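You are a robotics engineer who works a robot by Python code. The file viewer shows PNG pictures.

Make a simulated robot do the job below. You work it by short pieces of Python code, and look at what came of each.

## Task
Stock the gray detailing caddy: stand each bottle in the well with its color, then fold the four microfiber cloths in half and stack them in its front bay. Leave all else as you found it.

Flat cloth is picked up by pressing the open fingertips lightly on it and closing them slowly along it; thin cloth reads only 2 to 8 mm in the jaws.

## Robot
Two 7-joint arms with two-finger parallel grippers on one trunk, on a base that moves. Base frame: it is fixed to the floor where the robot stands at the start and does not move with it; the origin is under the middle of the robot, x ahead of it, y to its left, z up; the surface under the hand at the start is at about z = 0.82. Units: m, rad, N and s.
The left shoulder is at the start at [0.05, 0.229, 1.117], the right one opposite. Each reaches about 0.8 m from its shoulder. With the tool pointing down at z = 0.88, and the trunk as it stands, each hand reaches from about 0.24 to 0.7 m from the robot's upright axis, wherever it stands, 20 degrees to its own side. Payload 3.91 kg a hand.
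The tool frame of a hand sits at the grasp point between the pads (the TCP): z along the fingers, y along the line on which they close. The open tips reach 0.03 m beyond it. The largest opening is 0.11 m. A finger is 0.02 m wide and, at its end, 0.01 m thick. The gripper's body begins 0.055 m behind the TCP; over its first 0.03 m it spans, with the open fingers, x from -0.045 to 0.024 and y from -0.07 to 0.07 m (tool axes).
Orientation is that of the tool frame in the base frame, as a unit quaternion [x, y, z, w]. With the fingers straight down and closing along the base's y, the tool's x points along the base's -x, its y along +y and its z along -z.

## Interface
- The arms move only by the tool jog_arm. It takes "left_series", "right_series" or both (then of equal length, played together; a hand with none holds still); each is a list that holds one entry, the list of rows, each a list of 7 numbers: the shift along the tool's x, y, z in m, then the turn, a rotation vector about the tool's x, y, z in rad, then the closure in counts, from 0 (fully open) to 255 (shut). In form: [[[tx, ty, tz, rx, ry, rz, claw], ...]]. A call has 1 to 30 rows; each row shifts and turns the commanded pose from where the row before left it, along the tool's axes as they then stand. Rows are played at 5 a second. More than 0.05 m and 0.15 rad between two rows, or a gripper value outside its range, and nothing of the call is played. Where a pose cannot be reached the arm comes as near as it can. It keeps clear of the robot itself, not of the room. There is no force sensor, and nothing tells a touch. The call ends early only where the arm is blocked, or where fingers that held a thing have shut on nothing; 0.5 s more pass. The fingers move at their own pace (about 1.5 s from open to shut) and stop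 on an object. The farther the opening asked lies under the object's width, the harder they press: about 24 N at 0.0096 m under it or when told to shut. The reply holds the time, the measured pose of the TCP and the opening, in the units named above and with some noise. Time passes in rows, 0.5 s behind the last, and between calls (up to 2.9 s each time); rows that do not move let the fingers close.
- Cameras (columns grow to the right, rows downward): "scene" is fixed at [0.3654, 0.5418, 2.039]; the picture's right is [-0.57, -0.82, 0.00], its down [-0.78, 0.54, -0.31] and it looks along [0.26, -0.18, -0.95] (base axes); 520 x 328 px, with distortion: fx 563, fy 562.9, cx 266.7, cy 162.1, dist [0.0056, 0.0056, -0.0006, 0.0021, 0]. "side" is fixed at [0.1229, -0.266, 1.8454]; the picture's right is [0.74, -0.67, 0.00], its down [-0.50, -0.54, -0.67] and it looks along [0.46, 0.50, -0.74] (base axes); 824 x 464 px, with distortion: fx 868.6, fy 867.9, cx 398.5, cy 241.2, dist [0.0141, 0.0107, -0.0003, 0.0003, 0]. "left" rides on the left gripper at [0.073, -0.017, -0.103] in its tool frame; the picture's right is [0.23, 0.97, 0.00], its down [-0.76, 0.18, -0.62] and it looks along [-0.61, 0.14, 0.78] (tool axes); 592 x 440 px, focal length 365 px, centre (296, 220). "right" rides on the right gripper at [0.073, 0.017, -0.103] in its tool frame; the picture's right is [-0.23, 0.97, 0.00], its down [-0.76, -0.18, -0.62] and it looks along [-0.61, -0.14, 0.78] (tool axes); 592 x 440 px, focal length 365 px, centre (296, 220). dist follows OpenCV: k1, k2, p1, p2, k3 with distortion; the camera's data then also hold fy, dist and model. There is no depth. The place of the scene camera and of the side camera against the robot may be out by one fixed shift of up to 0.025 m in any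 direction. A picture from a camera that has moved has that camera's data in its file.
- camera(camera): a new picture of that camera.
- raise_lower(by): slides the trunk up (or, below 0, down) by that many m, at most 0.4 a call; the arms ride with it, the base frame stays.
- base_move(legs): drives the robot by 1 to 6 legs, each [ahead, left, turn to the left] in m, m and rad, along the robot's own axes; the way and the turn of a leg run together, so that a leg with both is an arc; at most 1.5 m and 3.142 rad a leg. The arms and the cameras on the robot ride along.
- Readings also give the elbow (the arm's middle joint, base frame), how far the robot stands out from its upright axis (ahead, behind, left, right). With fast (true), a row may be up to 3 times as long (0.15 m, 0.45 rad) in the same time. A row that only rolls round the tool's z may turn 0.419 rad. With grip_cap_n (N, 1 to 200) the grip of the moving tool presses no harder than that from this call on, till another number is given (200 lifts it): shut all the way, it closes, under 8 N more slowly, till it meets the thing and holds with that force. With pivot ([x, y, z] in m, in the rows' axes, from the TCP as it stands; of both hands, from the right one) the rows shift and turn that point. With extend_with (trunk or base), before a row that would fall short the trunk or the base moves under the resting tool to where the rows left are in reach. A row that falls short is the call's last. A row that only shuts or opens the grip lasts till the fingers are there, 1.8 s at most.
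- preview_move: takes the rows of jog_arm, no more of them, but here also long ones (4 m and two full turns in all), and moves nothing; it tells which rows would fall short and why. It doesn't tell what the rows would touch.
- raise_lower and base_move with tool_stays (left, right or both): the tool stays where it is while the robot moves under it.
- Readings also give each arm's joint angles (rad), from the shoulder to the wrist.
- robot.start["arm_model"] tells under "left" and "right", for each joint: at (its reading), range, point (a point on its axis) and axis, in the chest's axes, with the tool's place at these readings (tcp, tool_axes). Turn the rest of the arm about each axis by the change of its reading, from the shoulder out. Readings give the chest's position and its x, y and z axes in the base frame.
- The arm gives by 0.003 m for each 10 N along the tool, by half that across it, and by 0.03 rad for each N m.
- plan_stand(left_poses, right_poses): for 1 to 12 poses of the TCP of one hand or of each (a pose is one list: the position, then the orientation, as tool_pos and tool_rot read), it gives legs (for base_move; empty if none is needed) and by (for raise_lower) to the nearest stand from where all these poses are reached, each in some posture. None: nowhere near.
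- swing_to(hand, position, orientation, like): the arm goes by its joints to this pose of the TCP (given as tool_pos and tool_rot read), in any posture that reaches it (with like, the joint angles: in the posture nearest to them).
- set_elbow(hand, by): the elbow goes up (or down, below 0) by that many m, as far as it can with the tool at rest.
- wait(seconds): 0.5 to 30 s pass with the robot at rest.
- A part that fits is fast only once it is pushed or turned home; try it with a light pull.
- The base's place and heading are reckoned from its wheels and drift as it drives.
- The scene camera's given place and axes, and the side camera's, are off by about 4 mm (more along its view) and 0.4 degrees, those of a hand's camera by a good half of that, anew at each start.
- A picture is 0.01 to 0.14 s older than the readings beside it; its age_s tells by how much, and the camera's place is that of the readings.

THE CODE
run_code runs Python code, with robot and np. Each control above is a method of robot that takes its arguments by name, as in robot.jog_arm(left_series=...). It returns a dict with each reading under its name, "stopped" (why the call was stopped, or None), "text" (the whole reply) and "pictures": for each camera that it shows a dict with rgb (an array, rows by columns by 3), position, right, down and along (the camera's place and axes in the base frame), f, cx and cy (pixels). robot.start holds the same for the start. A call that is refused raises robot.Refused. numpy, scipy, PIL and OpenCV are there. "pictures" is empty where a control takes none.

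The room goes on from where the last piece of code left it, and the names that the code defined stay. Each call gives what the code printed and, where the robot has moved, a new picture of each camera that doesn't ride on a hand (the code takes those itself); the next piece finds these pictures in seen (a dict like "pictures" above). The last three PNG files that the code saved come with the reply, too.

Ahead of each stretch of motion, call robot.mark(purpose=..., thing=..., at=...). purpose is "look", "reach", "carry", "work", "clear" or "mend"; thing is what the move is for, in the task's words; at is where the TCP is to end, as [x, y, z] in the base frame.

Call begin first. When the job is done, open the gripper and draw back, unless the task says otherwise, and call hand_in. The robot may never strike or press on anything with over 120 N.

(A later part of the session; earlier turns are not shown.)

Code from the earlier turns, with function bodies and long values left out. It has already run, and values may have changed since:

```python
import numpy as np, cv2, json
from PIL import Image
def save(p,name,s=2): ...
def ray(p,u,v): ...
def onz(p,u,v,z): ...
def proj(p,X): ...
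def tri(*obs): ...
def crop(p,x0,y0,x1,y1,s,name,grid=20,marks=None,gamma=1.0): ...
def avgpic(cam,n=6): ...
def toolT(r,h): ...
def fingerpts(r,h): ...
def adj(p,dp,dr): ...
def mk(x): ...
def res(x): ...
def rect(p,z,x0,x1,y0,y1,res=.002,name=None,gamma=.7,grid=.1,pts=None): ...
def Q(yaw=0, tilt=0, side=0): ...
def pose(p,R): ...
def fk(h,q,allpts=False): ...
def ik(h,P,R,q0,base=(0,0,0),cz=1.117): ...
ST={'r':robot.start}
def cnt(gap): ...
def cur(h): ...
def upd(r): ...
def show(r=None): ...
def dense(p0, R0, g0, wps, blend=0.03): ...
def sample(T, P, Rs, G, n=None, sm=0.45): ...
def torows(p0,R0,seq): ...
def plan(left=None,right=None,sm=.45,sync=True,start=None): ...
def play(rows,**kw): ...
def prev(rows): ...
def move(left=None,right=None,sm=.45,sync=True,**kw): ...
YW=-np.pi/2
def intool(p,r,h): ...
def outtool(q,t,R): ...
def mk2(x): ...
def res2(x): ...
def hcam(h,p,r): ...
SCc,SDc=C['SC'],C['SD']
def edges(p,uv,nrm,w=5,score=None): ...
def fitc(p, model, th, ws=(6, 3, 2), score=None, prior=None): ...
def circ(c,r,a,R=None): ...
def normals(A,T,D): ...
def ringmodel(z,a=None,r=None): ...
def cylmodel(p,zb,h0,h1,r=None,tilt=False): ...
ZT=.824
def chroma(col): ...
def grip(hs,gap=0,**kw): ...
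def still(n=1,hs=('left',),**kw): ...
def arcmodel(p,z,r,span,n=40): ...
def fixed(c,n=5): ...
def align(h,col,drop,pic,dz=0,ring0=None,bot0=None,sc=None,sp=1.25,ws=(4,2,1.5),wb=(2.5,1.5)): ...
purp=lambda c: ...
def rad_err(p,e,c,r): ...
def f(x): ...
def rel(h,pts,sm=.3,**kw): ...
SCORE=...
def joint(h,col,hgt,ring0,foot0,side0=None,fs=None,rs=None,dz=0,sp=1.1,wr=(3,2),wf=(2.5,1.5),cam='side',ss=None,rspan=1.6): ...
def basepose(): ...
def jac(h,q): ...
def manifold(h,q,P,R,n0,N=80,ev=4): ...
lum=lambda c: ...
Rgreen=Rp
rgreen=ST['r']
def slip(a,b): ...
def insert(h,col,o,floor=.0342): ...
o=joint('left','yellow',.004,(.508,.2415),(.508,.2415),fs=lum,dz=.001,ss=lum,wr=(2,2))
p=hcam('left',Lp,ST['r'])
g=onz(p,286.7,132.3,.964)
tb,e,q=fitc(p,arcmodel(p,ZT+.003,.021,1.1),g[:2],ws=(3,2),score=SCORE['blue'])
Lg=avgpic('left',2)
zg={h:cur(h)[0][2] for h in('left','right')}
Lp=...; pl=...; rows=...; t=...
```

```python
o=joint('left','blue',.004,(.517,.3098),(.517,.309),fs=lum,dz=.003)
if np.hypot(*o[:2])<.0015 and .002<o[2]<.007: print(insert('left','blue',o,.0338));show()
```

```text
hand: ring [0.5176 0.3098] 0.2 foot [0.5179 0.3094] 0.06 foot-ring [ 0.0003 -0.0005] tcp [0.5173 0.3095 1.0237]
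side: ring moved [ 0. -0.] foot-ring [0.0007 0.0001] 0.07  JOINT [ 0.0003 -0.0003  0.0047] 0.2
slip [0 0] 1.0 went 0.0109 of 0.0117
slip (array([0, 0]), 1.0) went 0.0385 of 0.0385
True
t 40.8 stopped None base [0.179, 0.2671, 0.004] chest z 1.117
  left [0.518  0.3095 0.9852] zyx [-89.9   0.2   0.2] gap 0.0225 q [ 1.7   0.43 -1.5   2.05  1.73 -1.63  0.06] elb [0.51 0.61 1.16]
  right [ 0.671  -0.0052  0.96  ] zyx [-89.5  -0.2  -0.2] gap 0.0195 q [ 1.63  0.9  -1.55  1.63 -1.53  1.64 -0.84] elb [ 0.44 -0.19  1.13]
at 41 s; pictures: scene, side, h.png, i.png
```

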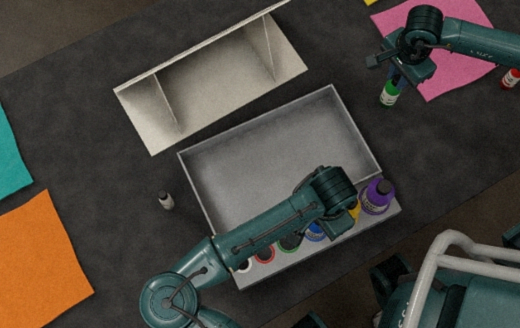

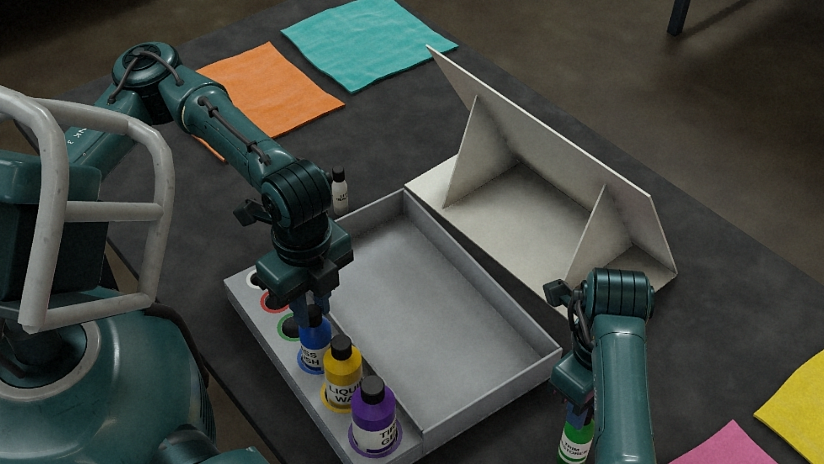

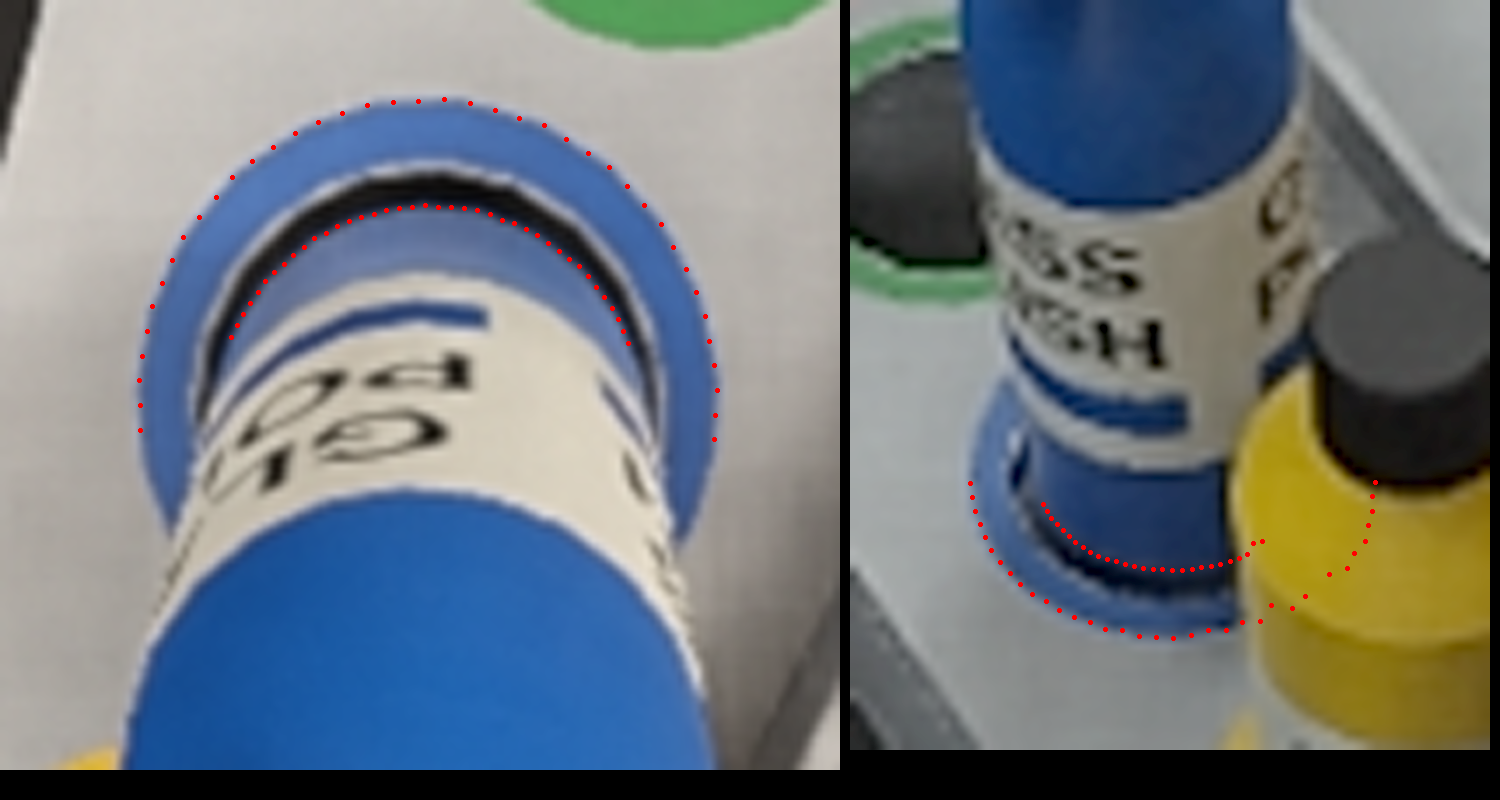

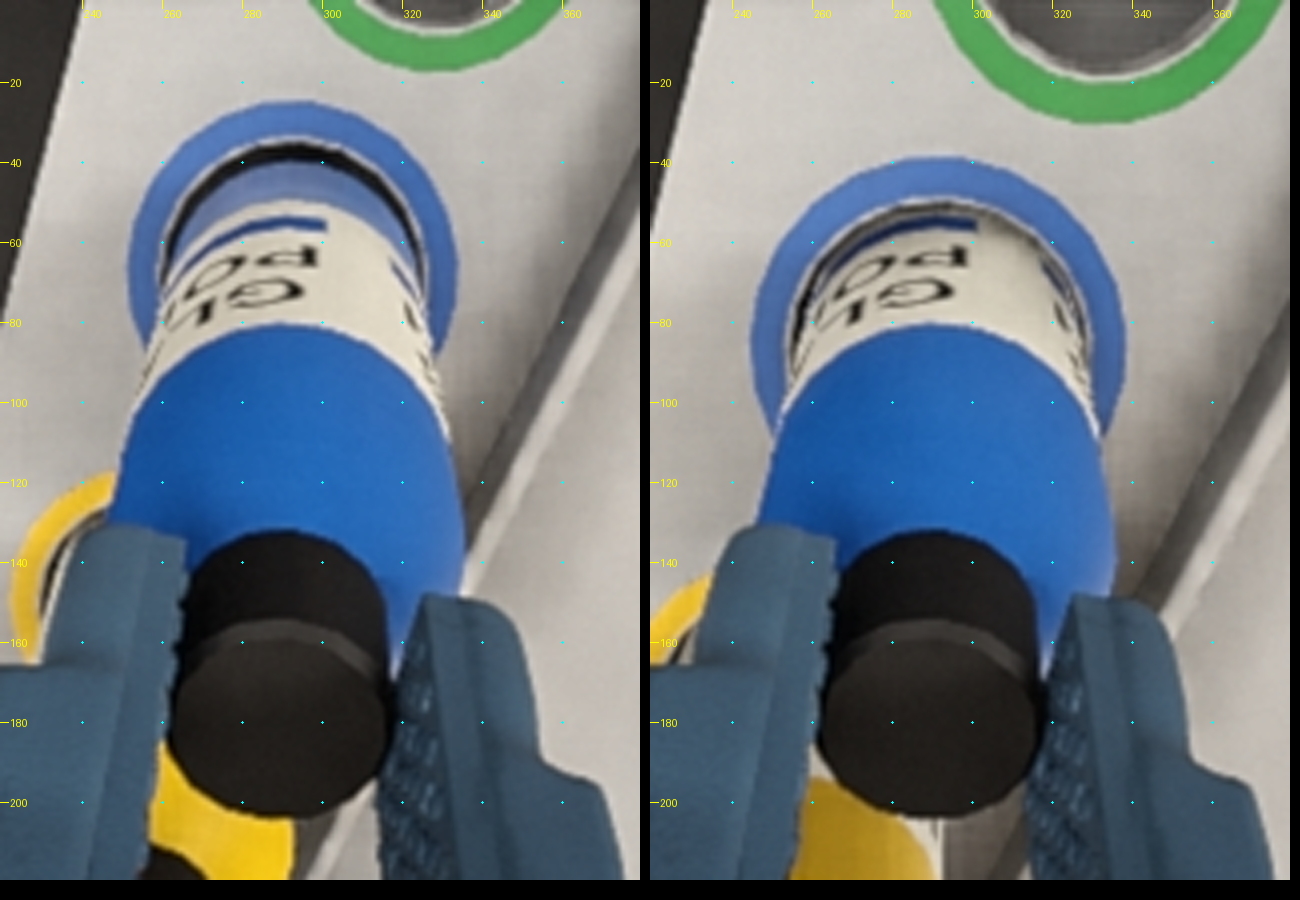

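```python
robot.mark(purpose='clear',thing='blue bottle',at=[.518,.3095,1.03])
grip(['left'],.042)
robot.mark(purpose='carry',thing='green bottle',at=[.5235,.369,.966])
pl=cur('left')[0];pr=cur('right')[0]
rows=plan(left=[(pl+[0,0,.042],None,None,.14),((.60,.40,1.03),None,None,.23),((.743,.540,.975),Q(YW),.042,.23)],
  right=[(pr+[0,0,.06],None,None,.1),((.66,.06,1.038),None,None,.18),((.60,.365,1.038),None,None,.2),((.5235,.37,1.035),Q(YW),None,.15),((.5235,.37,zg['right']+.0405+.006),None,None,.06)],sync=False)
t=prev(rows);print(t)
if t.startswith('every'):
    play(rows);show()
    Lp=avgpic('left',3);Rp=avgpic('right',3);Lwhite=Lp;rwhite=ST['r']
    crop(Lp,200,0,390,200,5,'l.png',grid=20);crop(Rp,200,0,390,200,5,'r.png',grid=20)
```

```text
every row is in reach
t 46.1 stopped None base [0.179, 0.2671, 0.004] chest z 1.1171
  left [0.7429 0.5406 0.9733] zyx [-90.   -0.3  -0.3] gap 0.0414 q [ 1.63  0.69 -1.52  1.23  1.59 -1.68 -1.02] elb [0.48 0.68 1.13]
  right [0.5251 0.3697 1.0069] zyx [-90.2   0.1  -0.1] gap 0.0195 q [ 1.76 -0.03 -1.5   1.61 -1.38  1.62  0.09] elb [0.53 0.07 1.18]
at 46 s; pictures: scene, side, l.png, r.png
```

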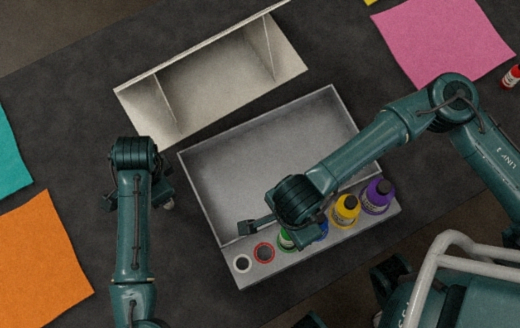

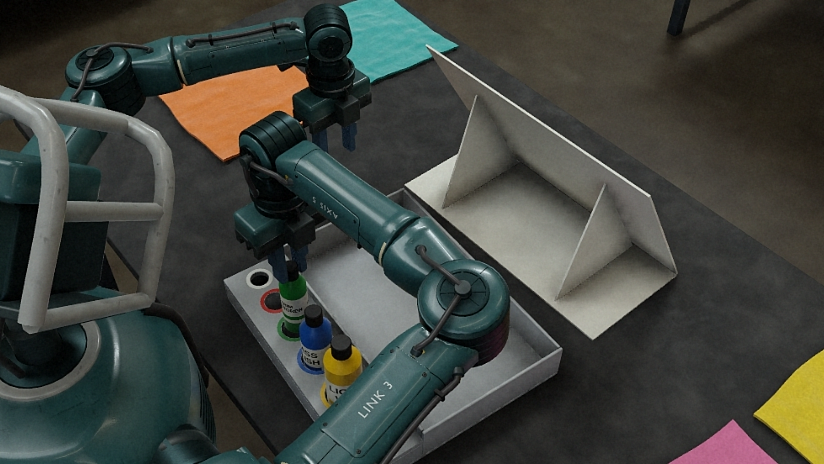

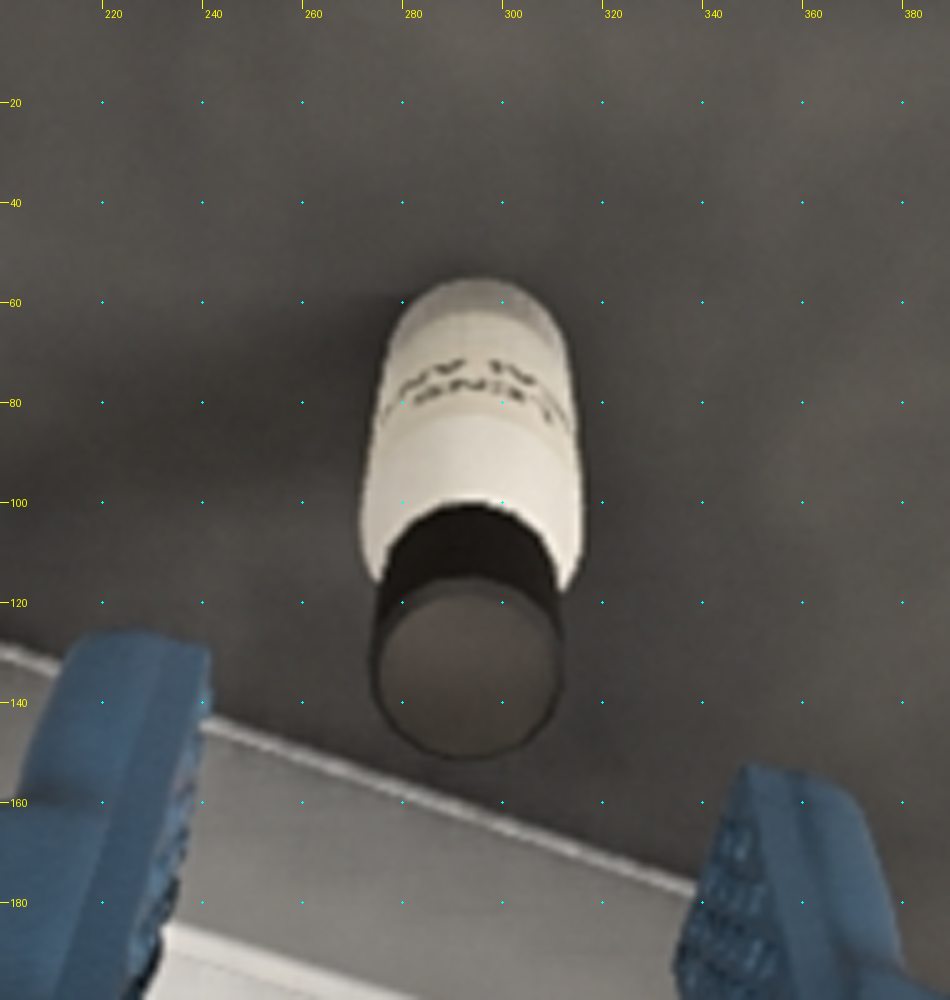

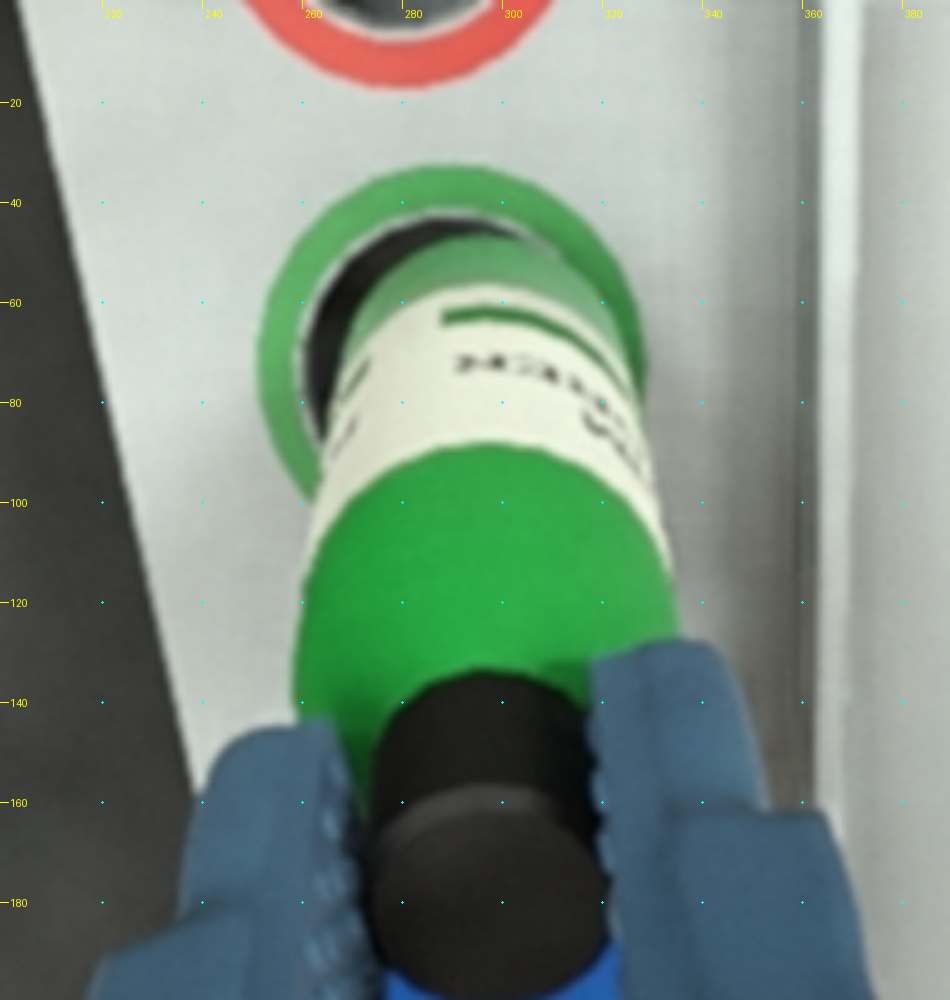

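```python
o=joint('right','green',.005,(.5205,.3685),(.525,.369),fs=SCORE['green'],dz=0,sp=1.0,rspan=1.3)
```

```text
hand: ring [0.5205 0.3701] 0.1 foot [0.5242 0.3696] 0.16 foot-ring [ 0.0036 -0.0005] tcp [0.5251 0.3697 1.0069]
side: ring moved [-0.0001 -0.    ] foot-ring [0.0049 0.0004] 0.06  JOINT [ 0.004  -0.0002  0.0065] 0.22
at 46 s; pictures: h.png
```

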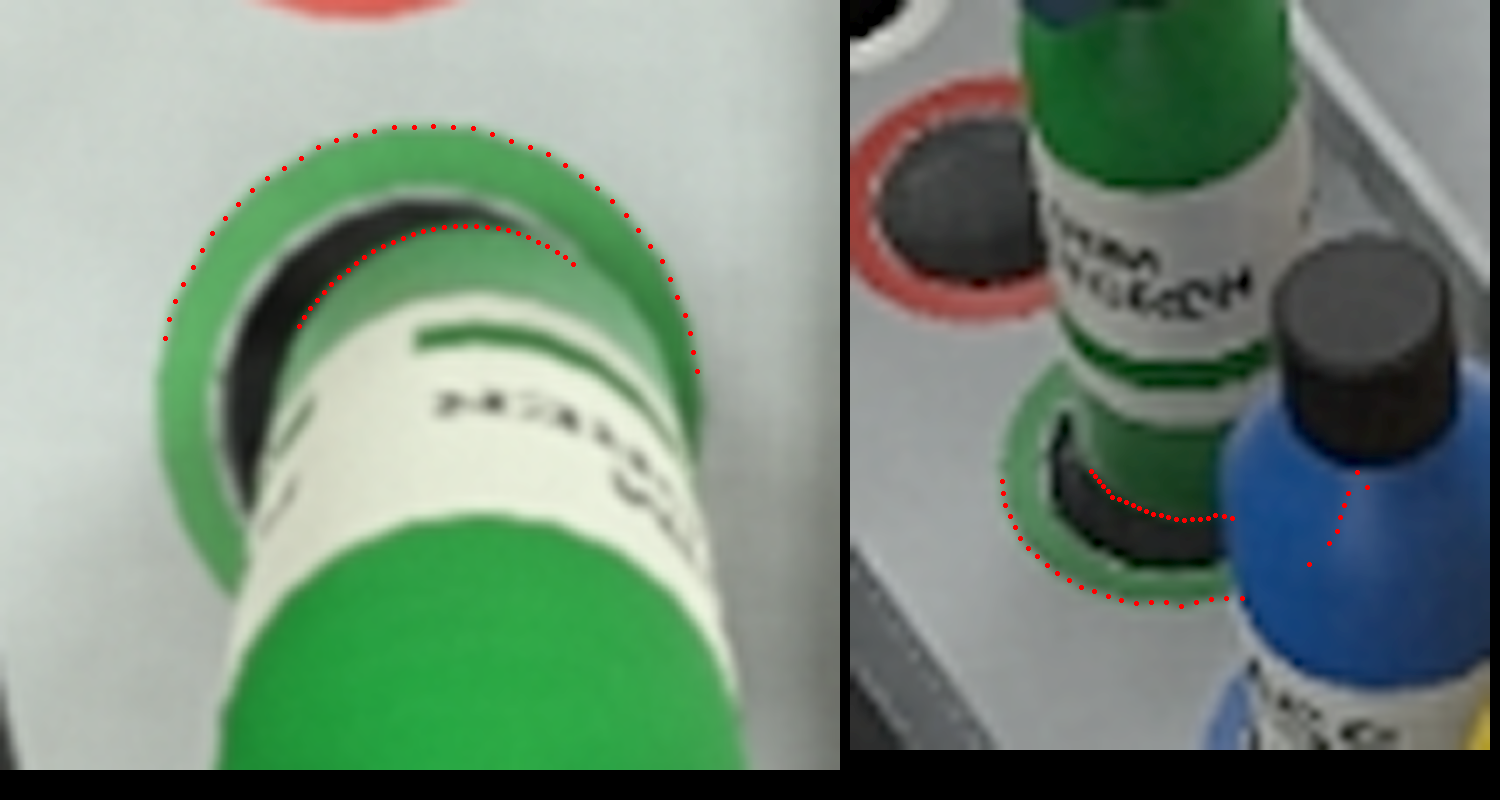

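```python
rel('right',[((-.0041,.0002,-.0025),.02)])
o=joint('right','green',.004,(.5205,.370),(.5205,.370),fs=lum,dz=0,wr=(2,2))
if np.hypot(*o[:2])<.0013 and .002<o[2]<.007: print(insert('right','green',o,.0340));show()
```

```text
hand: ring [0.5206 0.3701] 0.11 foot [0.521 0.37 ] 0.06 foot-ring [ 0.0004 -0.0001] tcp [0.5213 0.3699 1.0052]
side: ring moved [-0.0001  0.0004] foot-ring [0.0013 0.0003] 0.11  JOINT [0.0006 0.0001 0.005 ] 0.21
slip [0 0] 1.0 went 0.0121 of 0.012
slip (array([0, 0]), 1.0) went 0.0392 of 0.039
True
t 49.6 stopped None base [0.179, 0.2671, 0.004] chest z 1.1171
  left [0.7429 0.5406 0.9733] zyx [-90.   -0.3  -0.3] gap 0.0414 q [ 1.63  0.69 -1.52  1.23  1.59 -1.68 -1.02] elb [0.48 0.68 1.13]
  right [0.5209 0.3701 0.966 ] zyx [-90.2   0.2  -0.2] gap 0.0195 q [ 1.7  -0.03 -1.57  1.65 -1.44  1.56  0.11] elb [0.53 0.07 1.16]
at 50 s; pictures: scene, side, h.png, i.png
```

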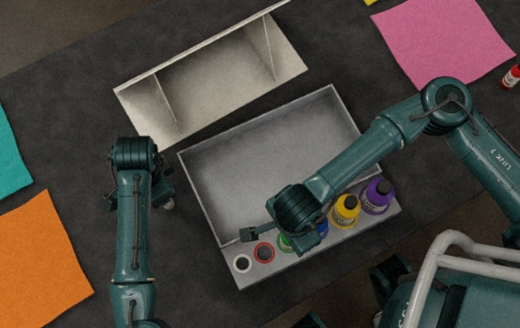

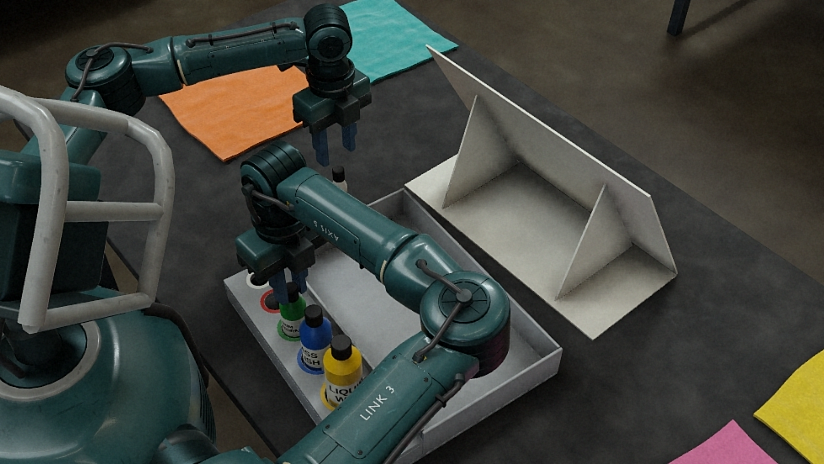

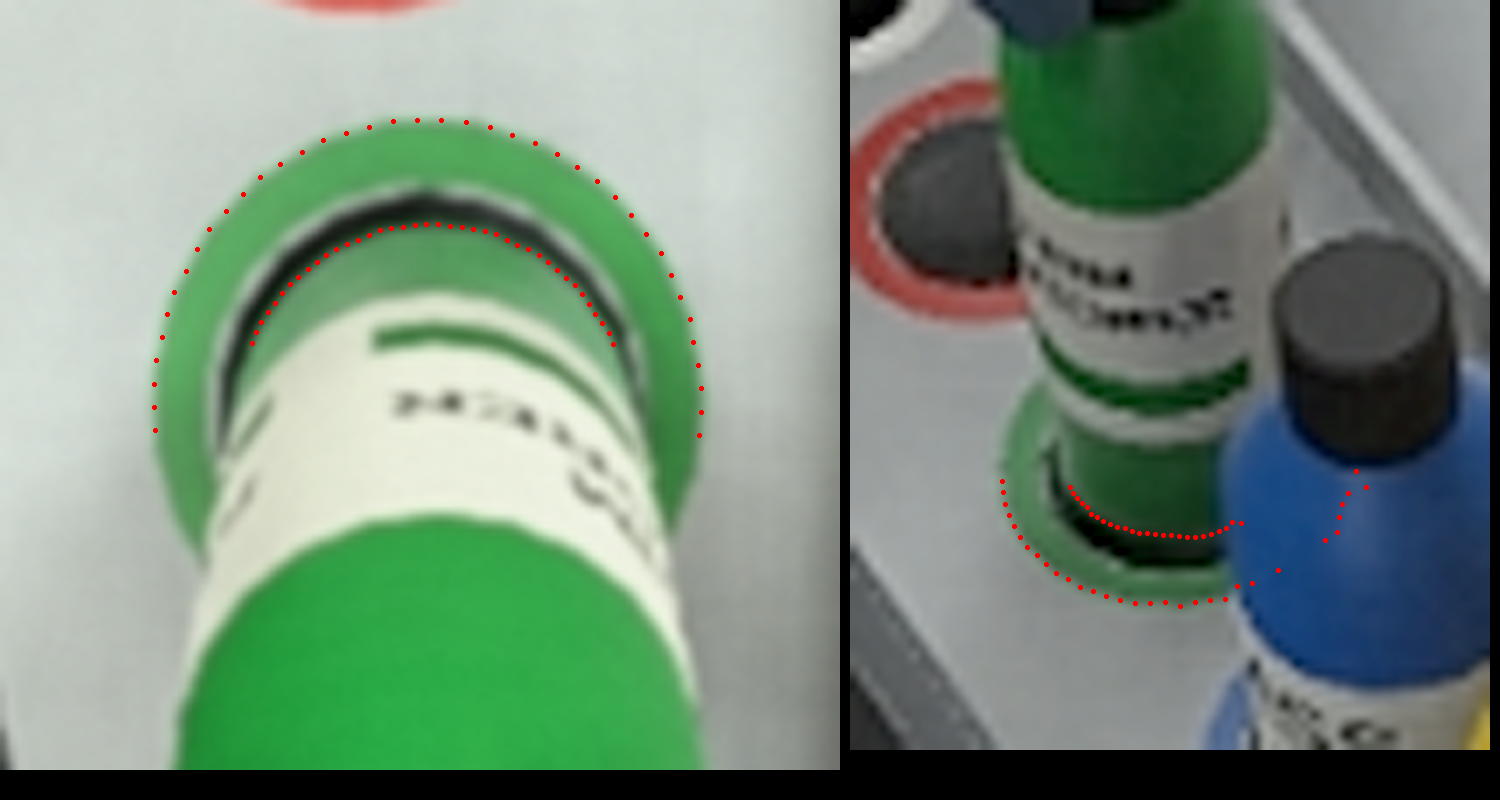

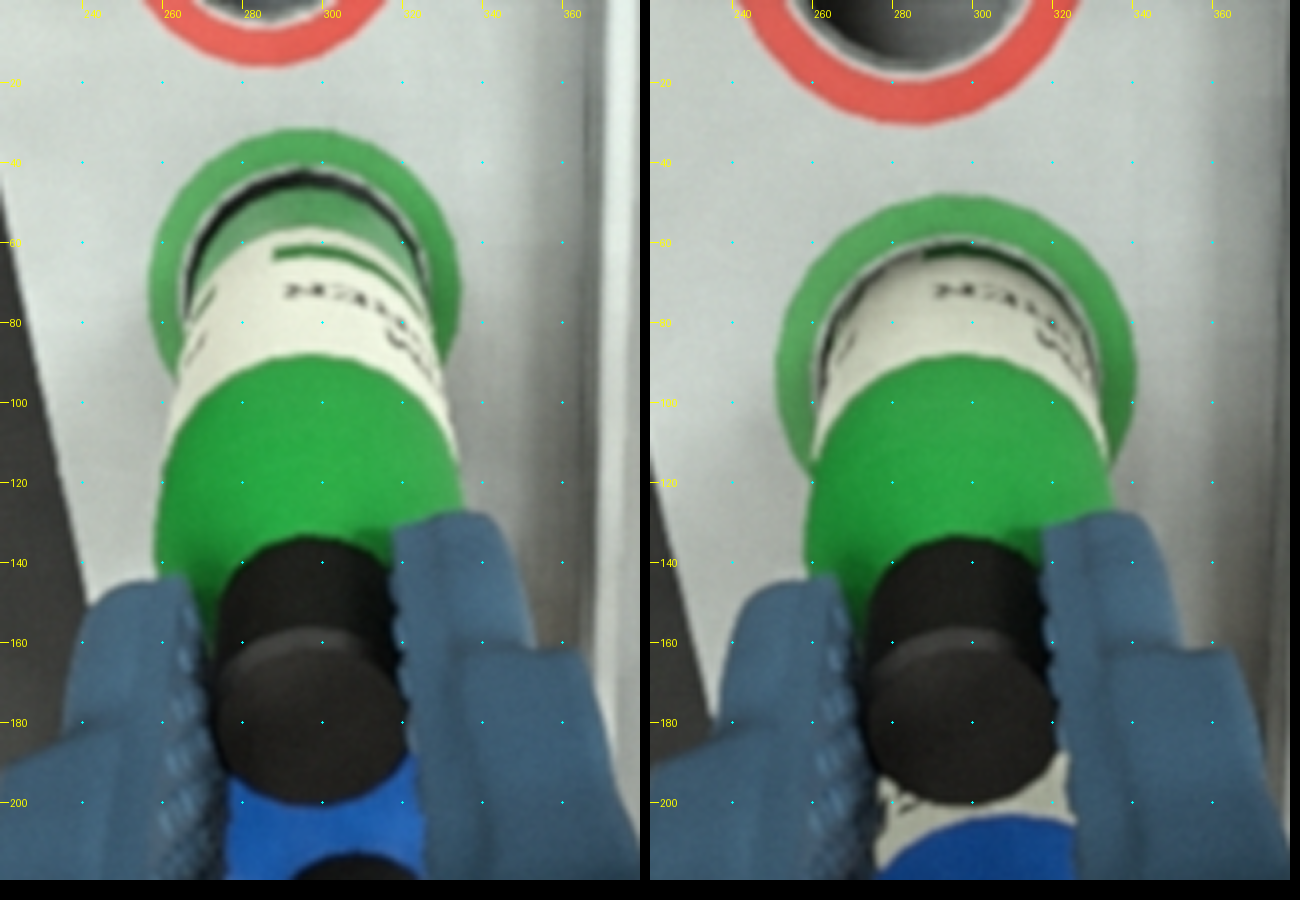

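```python
tb,e,q=fitc(SCc,arcmodel(SCc,ZT,.015,1.2),(.55,-.272),ws=(2,1.5),score=SCORE['red']);print('red',tb,q);red0=tb
p=hcam('left',Lwhite,rwhite);gw=onz(p,293.2,134.7,.9195);print('white',gw,fitc(p,arcmodel(p,ZT+.003,.012,1.1),gw[:2],ws=(3,2),score=lum)[0])
robot.mark(purpose='clear',thing='green bottle',at=[.521,.37,1.03])
grip(['right'],.042)
robot.mark(purpose='reach',thing='red and white bottles',at=[red0[0],red0[1],.945])
pr=cur('right')[0]
rows=plan(right=[(pr+[0,0,.062],None,None,.14),((.535,.28,1.04),None,None,.2),((.545,.05,1.035),None,None,.235),((red0[0]+.001,red0[1],.992),Q(YW),.046,.235)],left=[((gw[0],gw[1],.955),Q(YW),None,.03),((gw[0],gw[1],.9325),None,.038,.03)],sync=False)
t=prev(rows);print(t)
if t.startswith('every'):
    play(rows);show()
    Lp=avgpic('left',3);Rp=avgpic('right',3)
    crop(Lp,200,0,390,240,4,'l.png',grid=20);crop(Rp,200,0,390,200,5,'r.png',grid=20);crop(Rp,0,0,592,440,2,'a.png',grid=40)
```

```text
red [ 0.5485 -0.2701] 0.04289472691274418
white [0.7432 0.5413 0.9195] [0.7435 0.5403]
every row is in reach
t 54.7 stopped None base [0.179, 0.2671, 0.004] chest z 1.1171
  left [0.7429 0.5413 0.9326] zyx [-89.9   0.2  -0.1] gap 0.0384 q [ 1.56  0.7  -1.52  1.25  1.55 -1.6  -1.02] elb [0.48 0.68 1.11]
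  right [ 0.5484 -0.2702  0.992 ] zyx [-90.    0.2   0.1] gap 0.0444 q [ 1.54  1.55 -1.34  1.61 -1.56  1.77 -1.5 ] elb [ 0.25 -0.27  1.12]
at 55 s; pictures: scene, side, l.png, r.png, a.png
```

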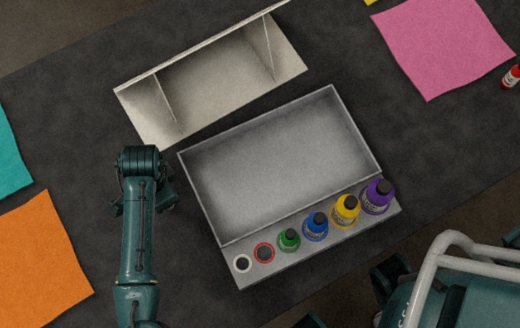

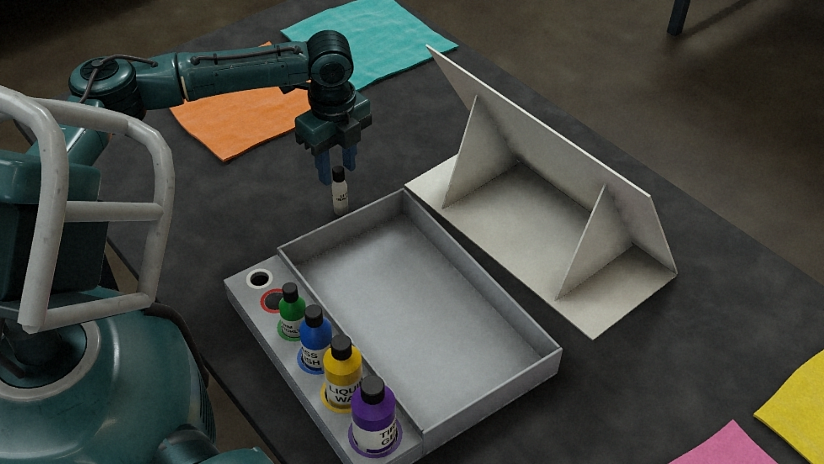

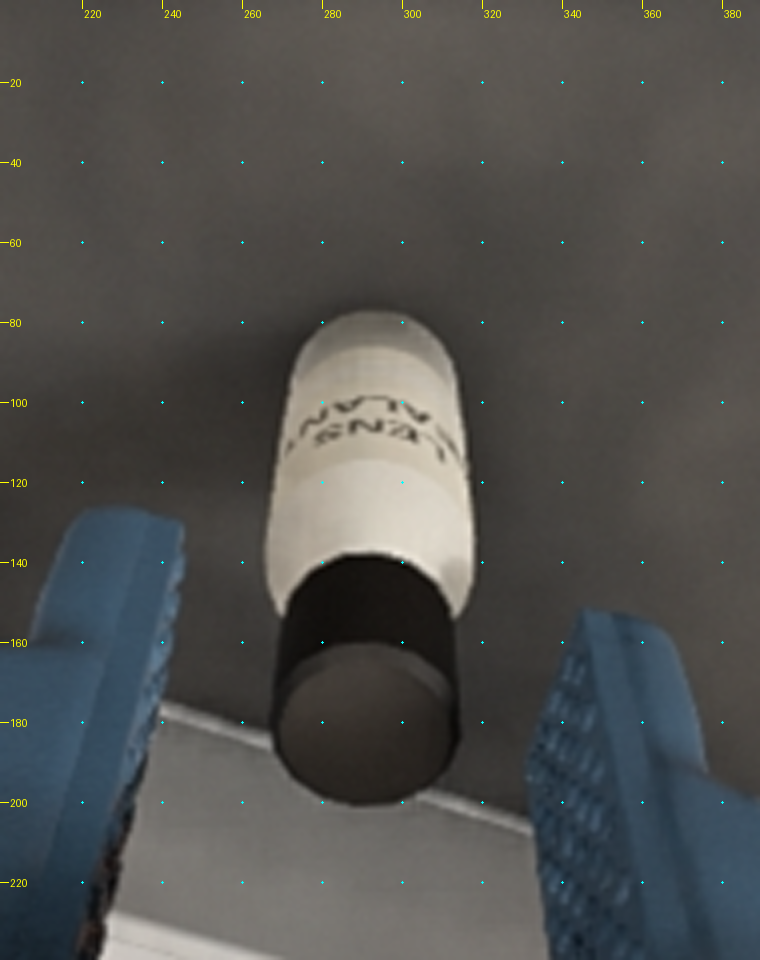

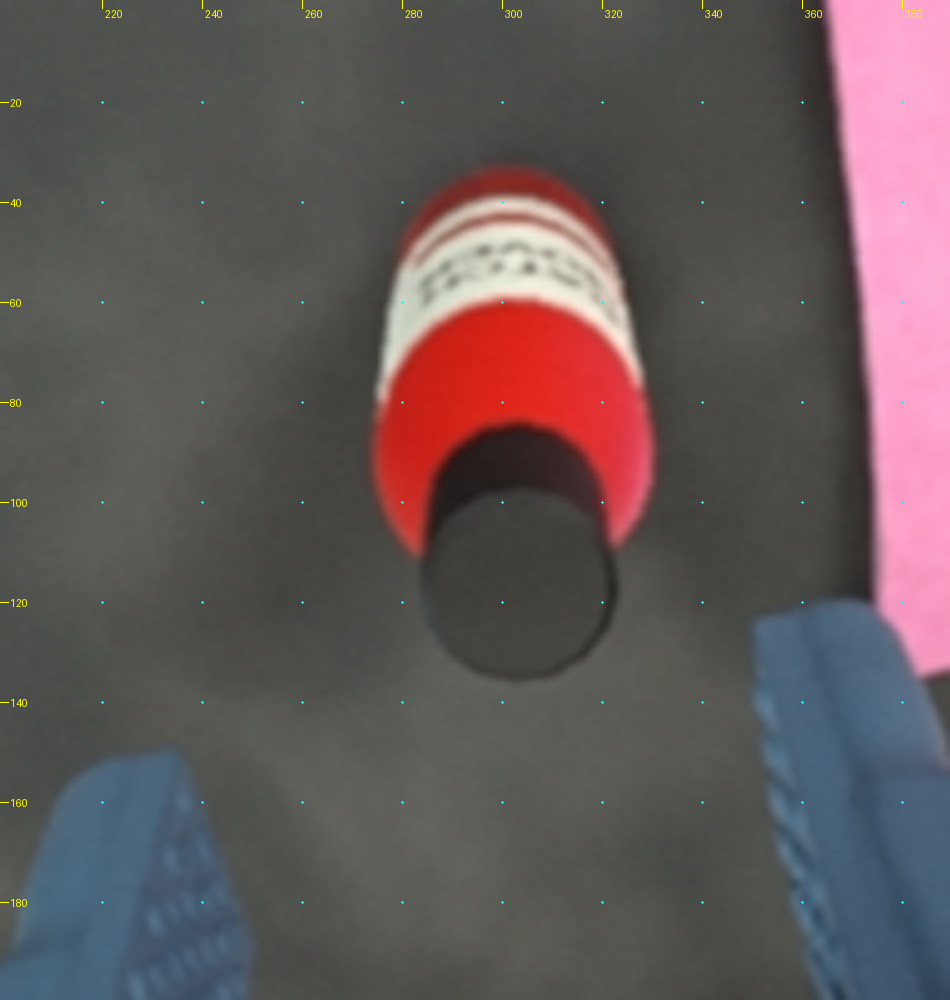

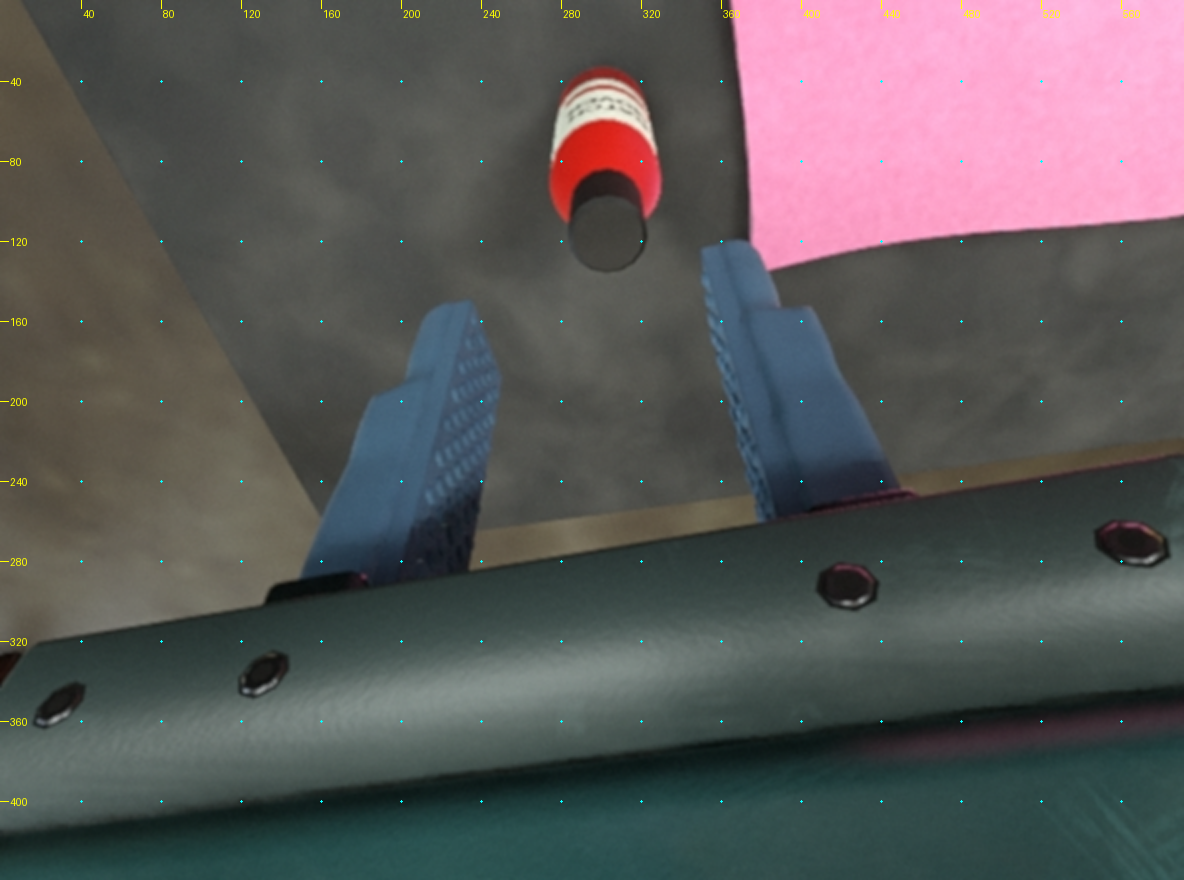

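```python
p=hcam('right',Rp,ST['r']);Rred=p
tb,e,q=fitc(p,arcmodel(p,ZT-.001,.015,1.1),(.552,-.264),ws=(4,2),score=SCORE['red']);print('foot',tb,q,fitc(p,arcmodel(p,ZT-.001,0,1.2),[*tb,.015],ws=(2,),score=SCORE['red'])[0])
for z in(.925,.93,.935,.94): print(z,onz(p,303.3,117.3,z),np.linalg.norm(onz(p,283.7,117,z)-onz(p,323.2,117,z)))
print('table right end',onz(p,240,264,ZT),onz(p,370,247,ZT),onz(p,580,221,ZT),'near edge',onz(p,10,0,ZT),onz(p,158,255,ZT),'pink corner',onz(p,382,135,.829))
```

```text
foot [ 0.5523 -0.2667] 0.09453082211127134 [ 0.5522 -0.268   0.016 ]
0.925 [ 0.5521 -0.2688  0.925 ] 0.019184647933372892
0.93 [ 0.5525 -0.2668  0.93  ] 0.01862060053661271
0.935 [ 0.5529 -0.2647  0.935 ] 0.018056553139852608
0.94 [ 0.5532 -0.2627  0.94  ] 0.017492505743092412
table right end [ 0.4449 -0.451   0.824 ] [ 0.5799 -0.4585  0.824 ] [ 0.7775 -0.4713  0.824 ] near edge [ 0.3788 -0.1902  0.824 ] [ 0.3675 -0.4192  0.824 ] pink corner [ 0.6018 -0.3366  0.829 ]
at 55 s; pictures: none, as the robot has not moved
```

```python
move(right=[((.5526,-.266,.968),Q(YW),None,.08),((.5526,-.266,.945),None,.038,.06)])
grip(['left','right'],0);show()
Rg=avgpic('right',2);crop(Rg,200,0,390,240,3,'l.png',grid=20)
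zg={h:cur(h)[0][2] for h in('left','right')}
if .014<ST['r']['right_finger_gap']<.022:
    robot.mark(purpose='carry',thing='red bottle',at=[.5285,.4256,.951])
    pr=cur('right')[0]
    rows=plan(right=[(pr+[0,0,.035],None,None,.14),((.575,-.12,1.025),None,None,.22),((.60,.10,1.027),None,None,.235),((.60,.42,1.025),None,None,.235),((.5285,.4256,1.02),Q(YW),None,.14),((.5285,.4256,zg['right']+.0405+.005),None,None,.06)])
    t=prev(rows);print(t,len(rows['right']))
    if t.startswith('every'):
        play(rows);show();Rp=avgpic('right',3);crop(Rp,200,0,390,200,5,'r.png',grid=20)
```

```text
t 57.7 stopped None base [0.179, 0.2671, 0.004] chest z 1.1171
  left [0.7428 0.5412 0.9326] zyx [-89.9   0.2  -0.1] gap 0.018 q [ 1.56  0.7  -1.52  1.25  1.55 -1.6  -1.02] elb [0.48 0.68 1.11]
  right [ 0.5533 -0.2656  0.9447] zyx [-90.2  -0.4   0.2] gap 0.018 q [ 1.45  1.56 -1.4   1.64 -1.58  1.62 -1.48] elb [ 0.25 -0.27  1.12]
every row is in reach 24
t 62.8 stopped None base [0.179, 0.2671, 0.004] chest z 1.1174
  left [0.7429 0.5413 0.9326] zyx [-89.9   0.2  -0.1] gap 0.018 q [ 1.57  0.7  -1.55  1.25  1.56 -1.59 -1.02] elb [0.48 0.68 1.12]
  right [0.5264 0.4253 0.9922] zyx [-90.1   0.2  -0. ] gap 0.018 q [ 1.71 -0.21 -1.5   1.4  -1.44  1.63  0.06] elb [0.52 0.12 1.16]
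at 63 s; pictures: scene, side, l.png, r.png
```

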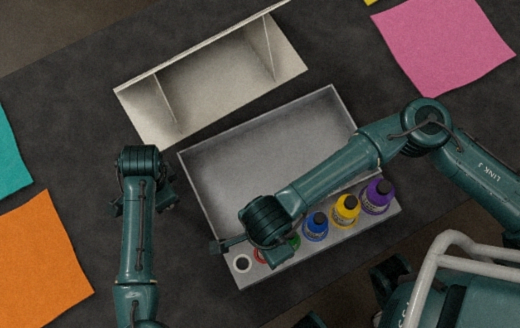

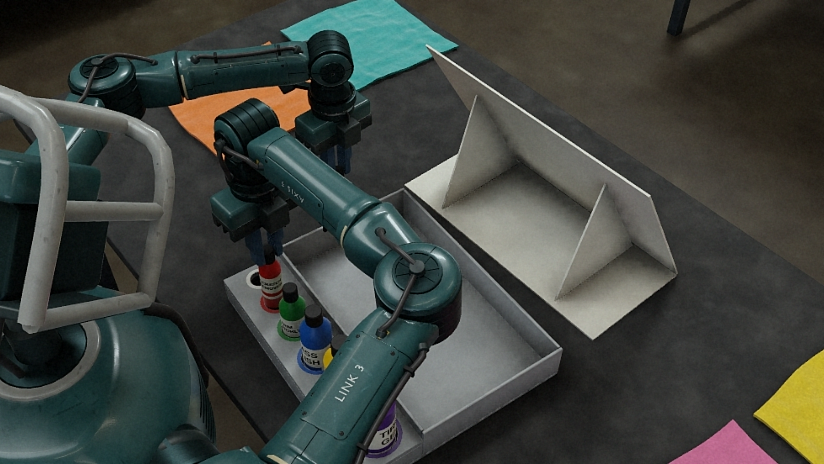

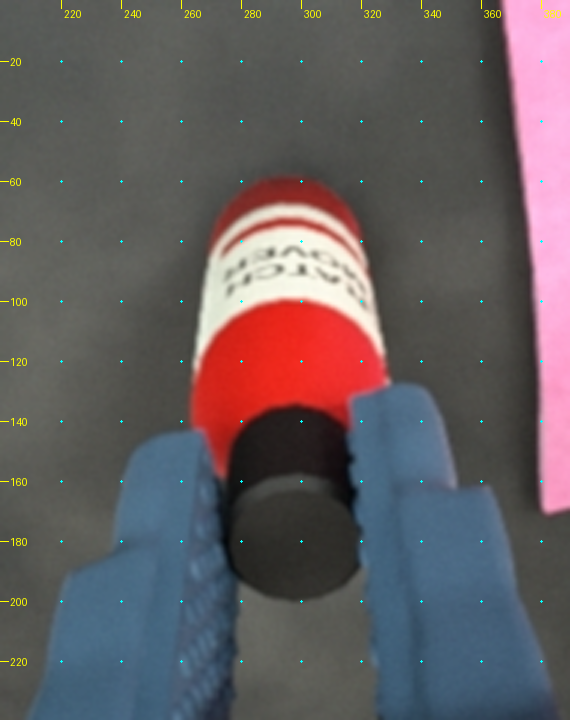

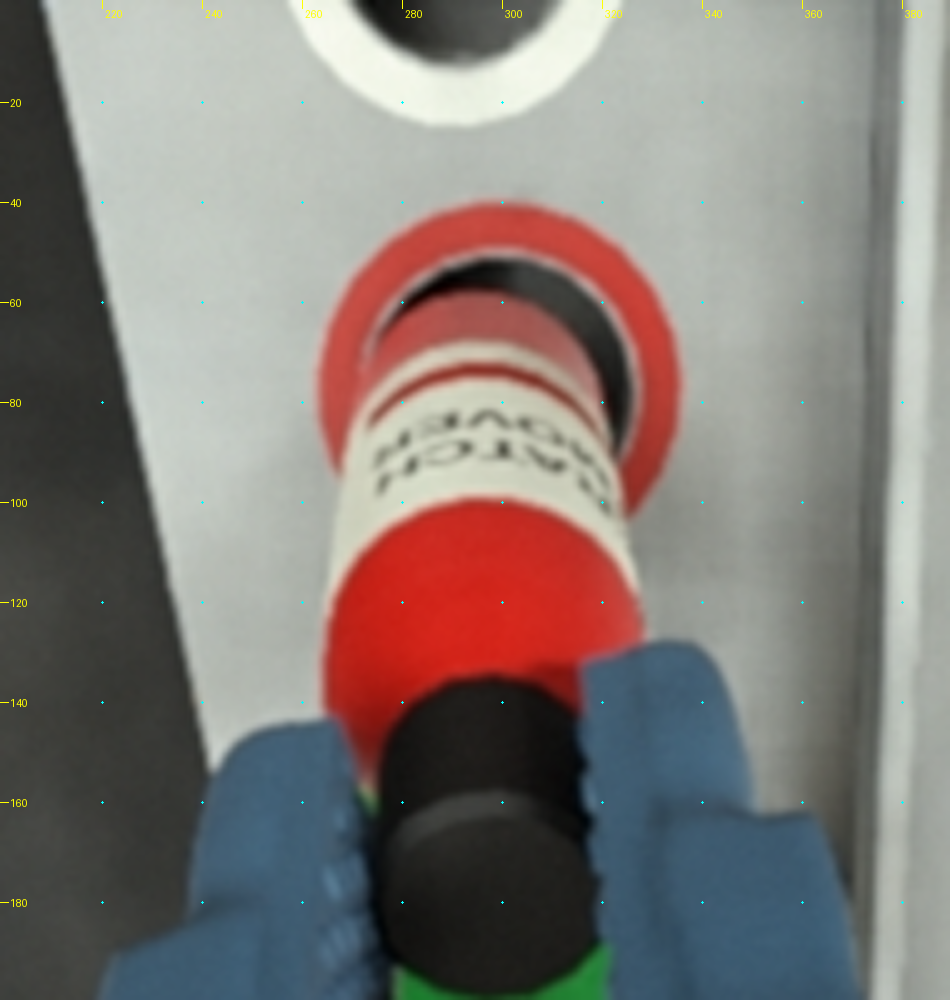

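```python
o=joint('right','red',.006,(.5285,.4265),(.5255,.4255),fs=SCORE['red'],dz=0,sp=1.0,rspan=1.4)
```

```text
hand: ring [0.5284 0.4262] 0.14 foot [0.5257 0.4262] 0.12 foot-ring [-0.0027  0.    ] tcp [0.5264 0.4253 0.9922]
side: ring moved [ 0.     -0.0007] foot-ring [-0.0035  0.0026] 0.4  JOINT [-0.0028  0.0005  0.0077] 0.78
at 63 s; pictures: h.png
```

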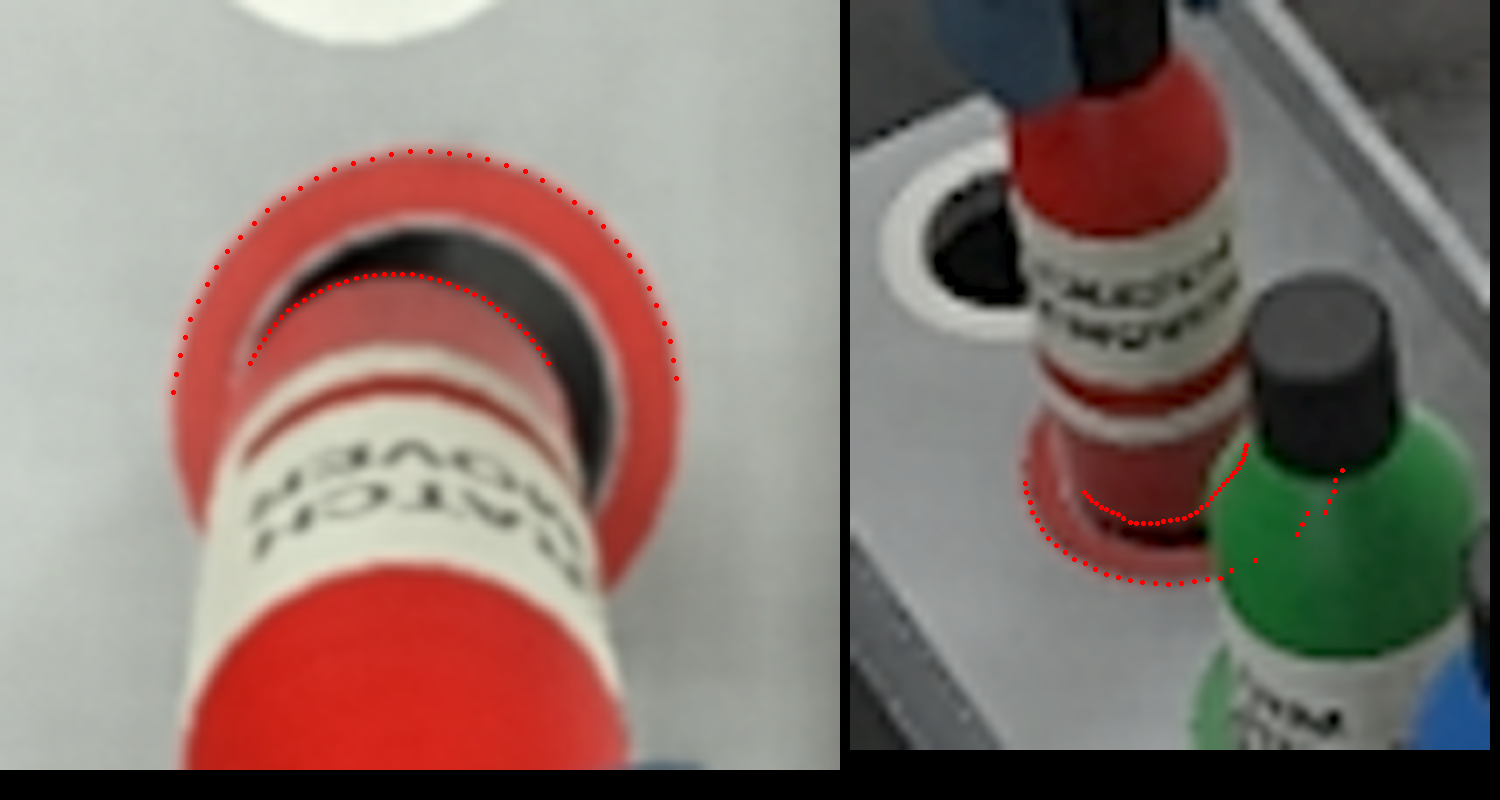

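```python
rel('right',[((.0027,-.0002,-.0025),.02)])
hg=cur('right')[0][2]-zg['right']-.0402
o=joint('right','red',hg,(.5284,.4262),(.5284,.4262),fs=SCORE['red'],dz=0,wr=(2,2),cam=None);print(hg)
if np.hypot(*o[:2])<.0013: print(insert('right','red',np.r_[o[:2],hg],.0340));show()
```

```text
hand: ring [0.5288 0.4262] 0.13 foot [0.529  0.4259] 0.13 foot-ring [ 0.0002 -0.0002] tcp [0.5299 0.4245 0.9897]
0.00480000000000004
slip [0 0] 1.0 went 0.0114 of 0.0118
slip (array([0, 0]), 0.99) went 0.0388 of 0.0388
True
t 66.5 stopped None base [0.179, 0.2671, 0.004] chest z 1.1174
  left [0.7429 0.5413 0.9326] zyx [-89.9   0.2  -0.1] gap 0.018 q [ 1.57  0.7  -1.55  1.25  1.56 -1.59 -1.02] elb [0.48 0.68 1.12]
  right [0.5295 0.4248 0.9509] zyx [-90.2   0.1  -0.1] gap 0.018 q [ 1.65 -0.21 -1.57  1.41 -1.49  1.56  0.05] elb [0.53 0.12 1.14]
at 67 s; pictures: scene, side, h.png, i.png
```

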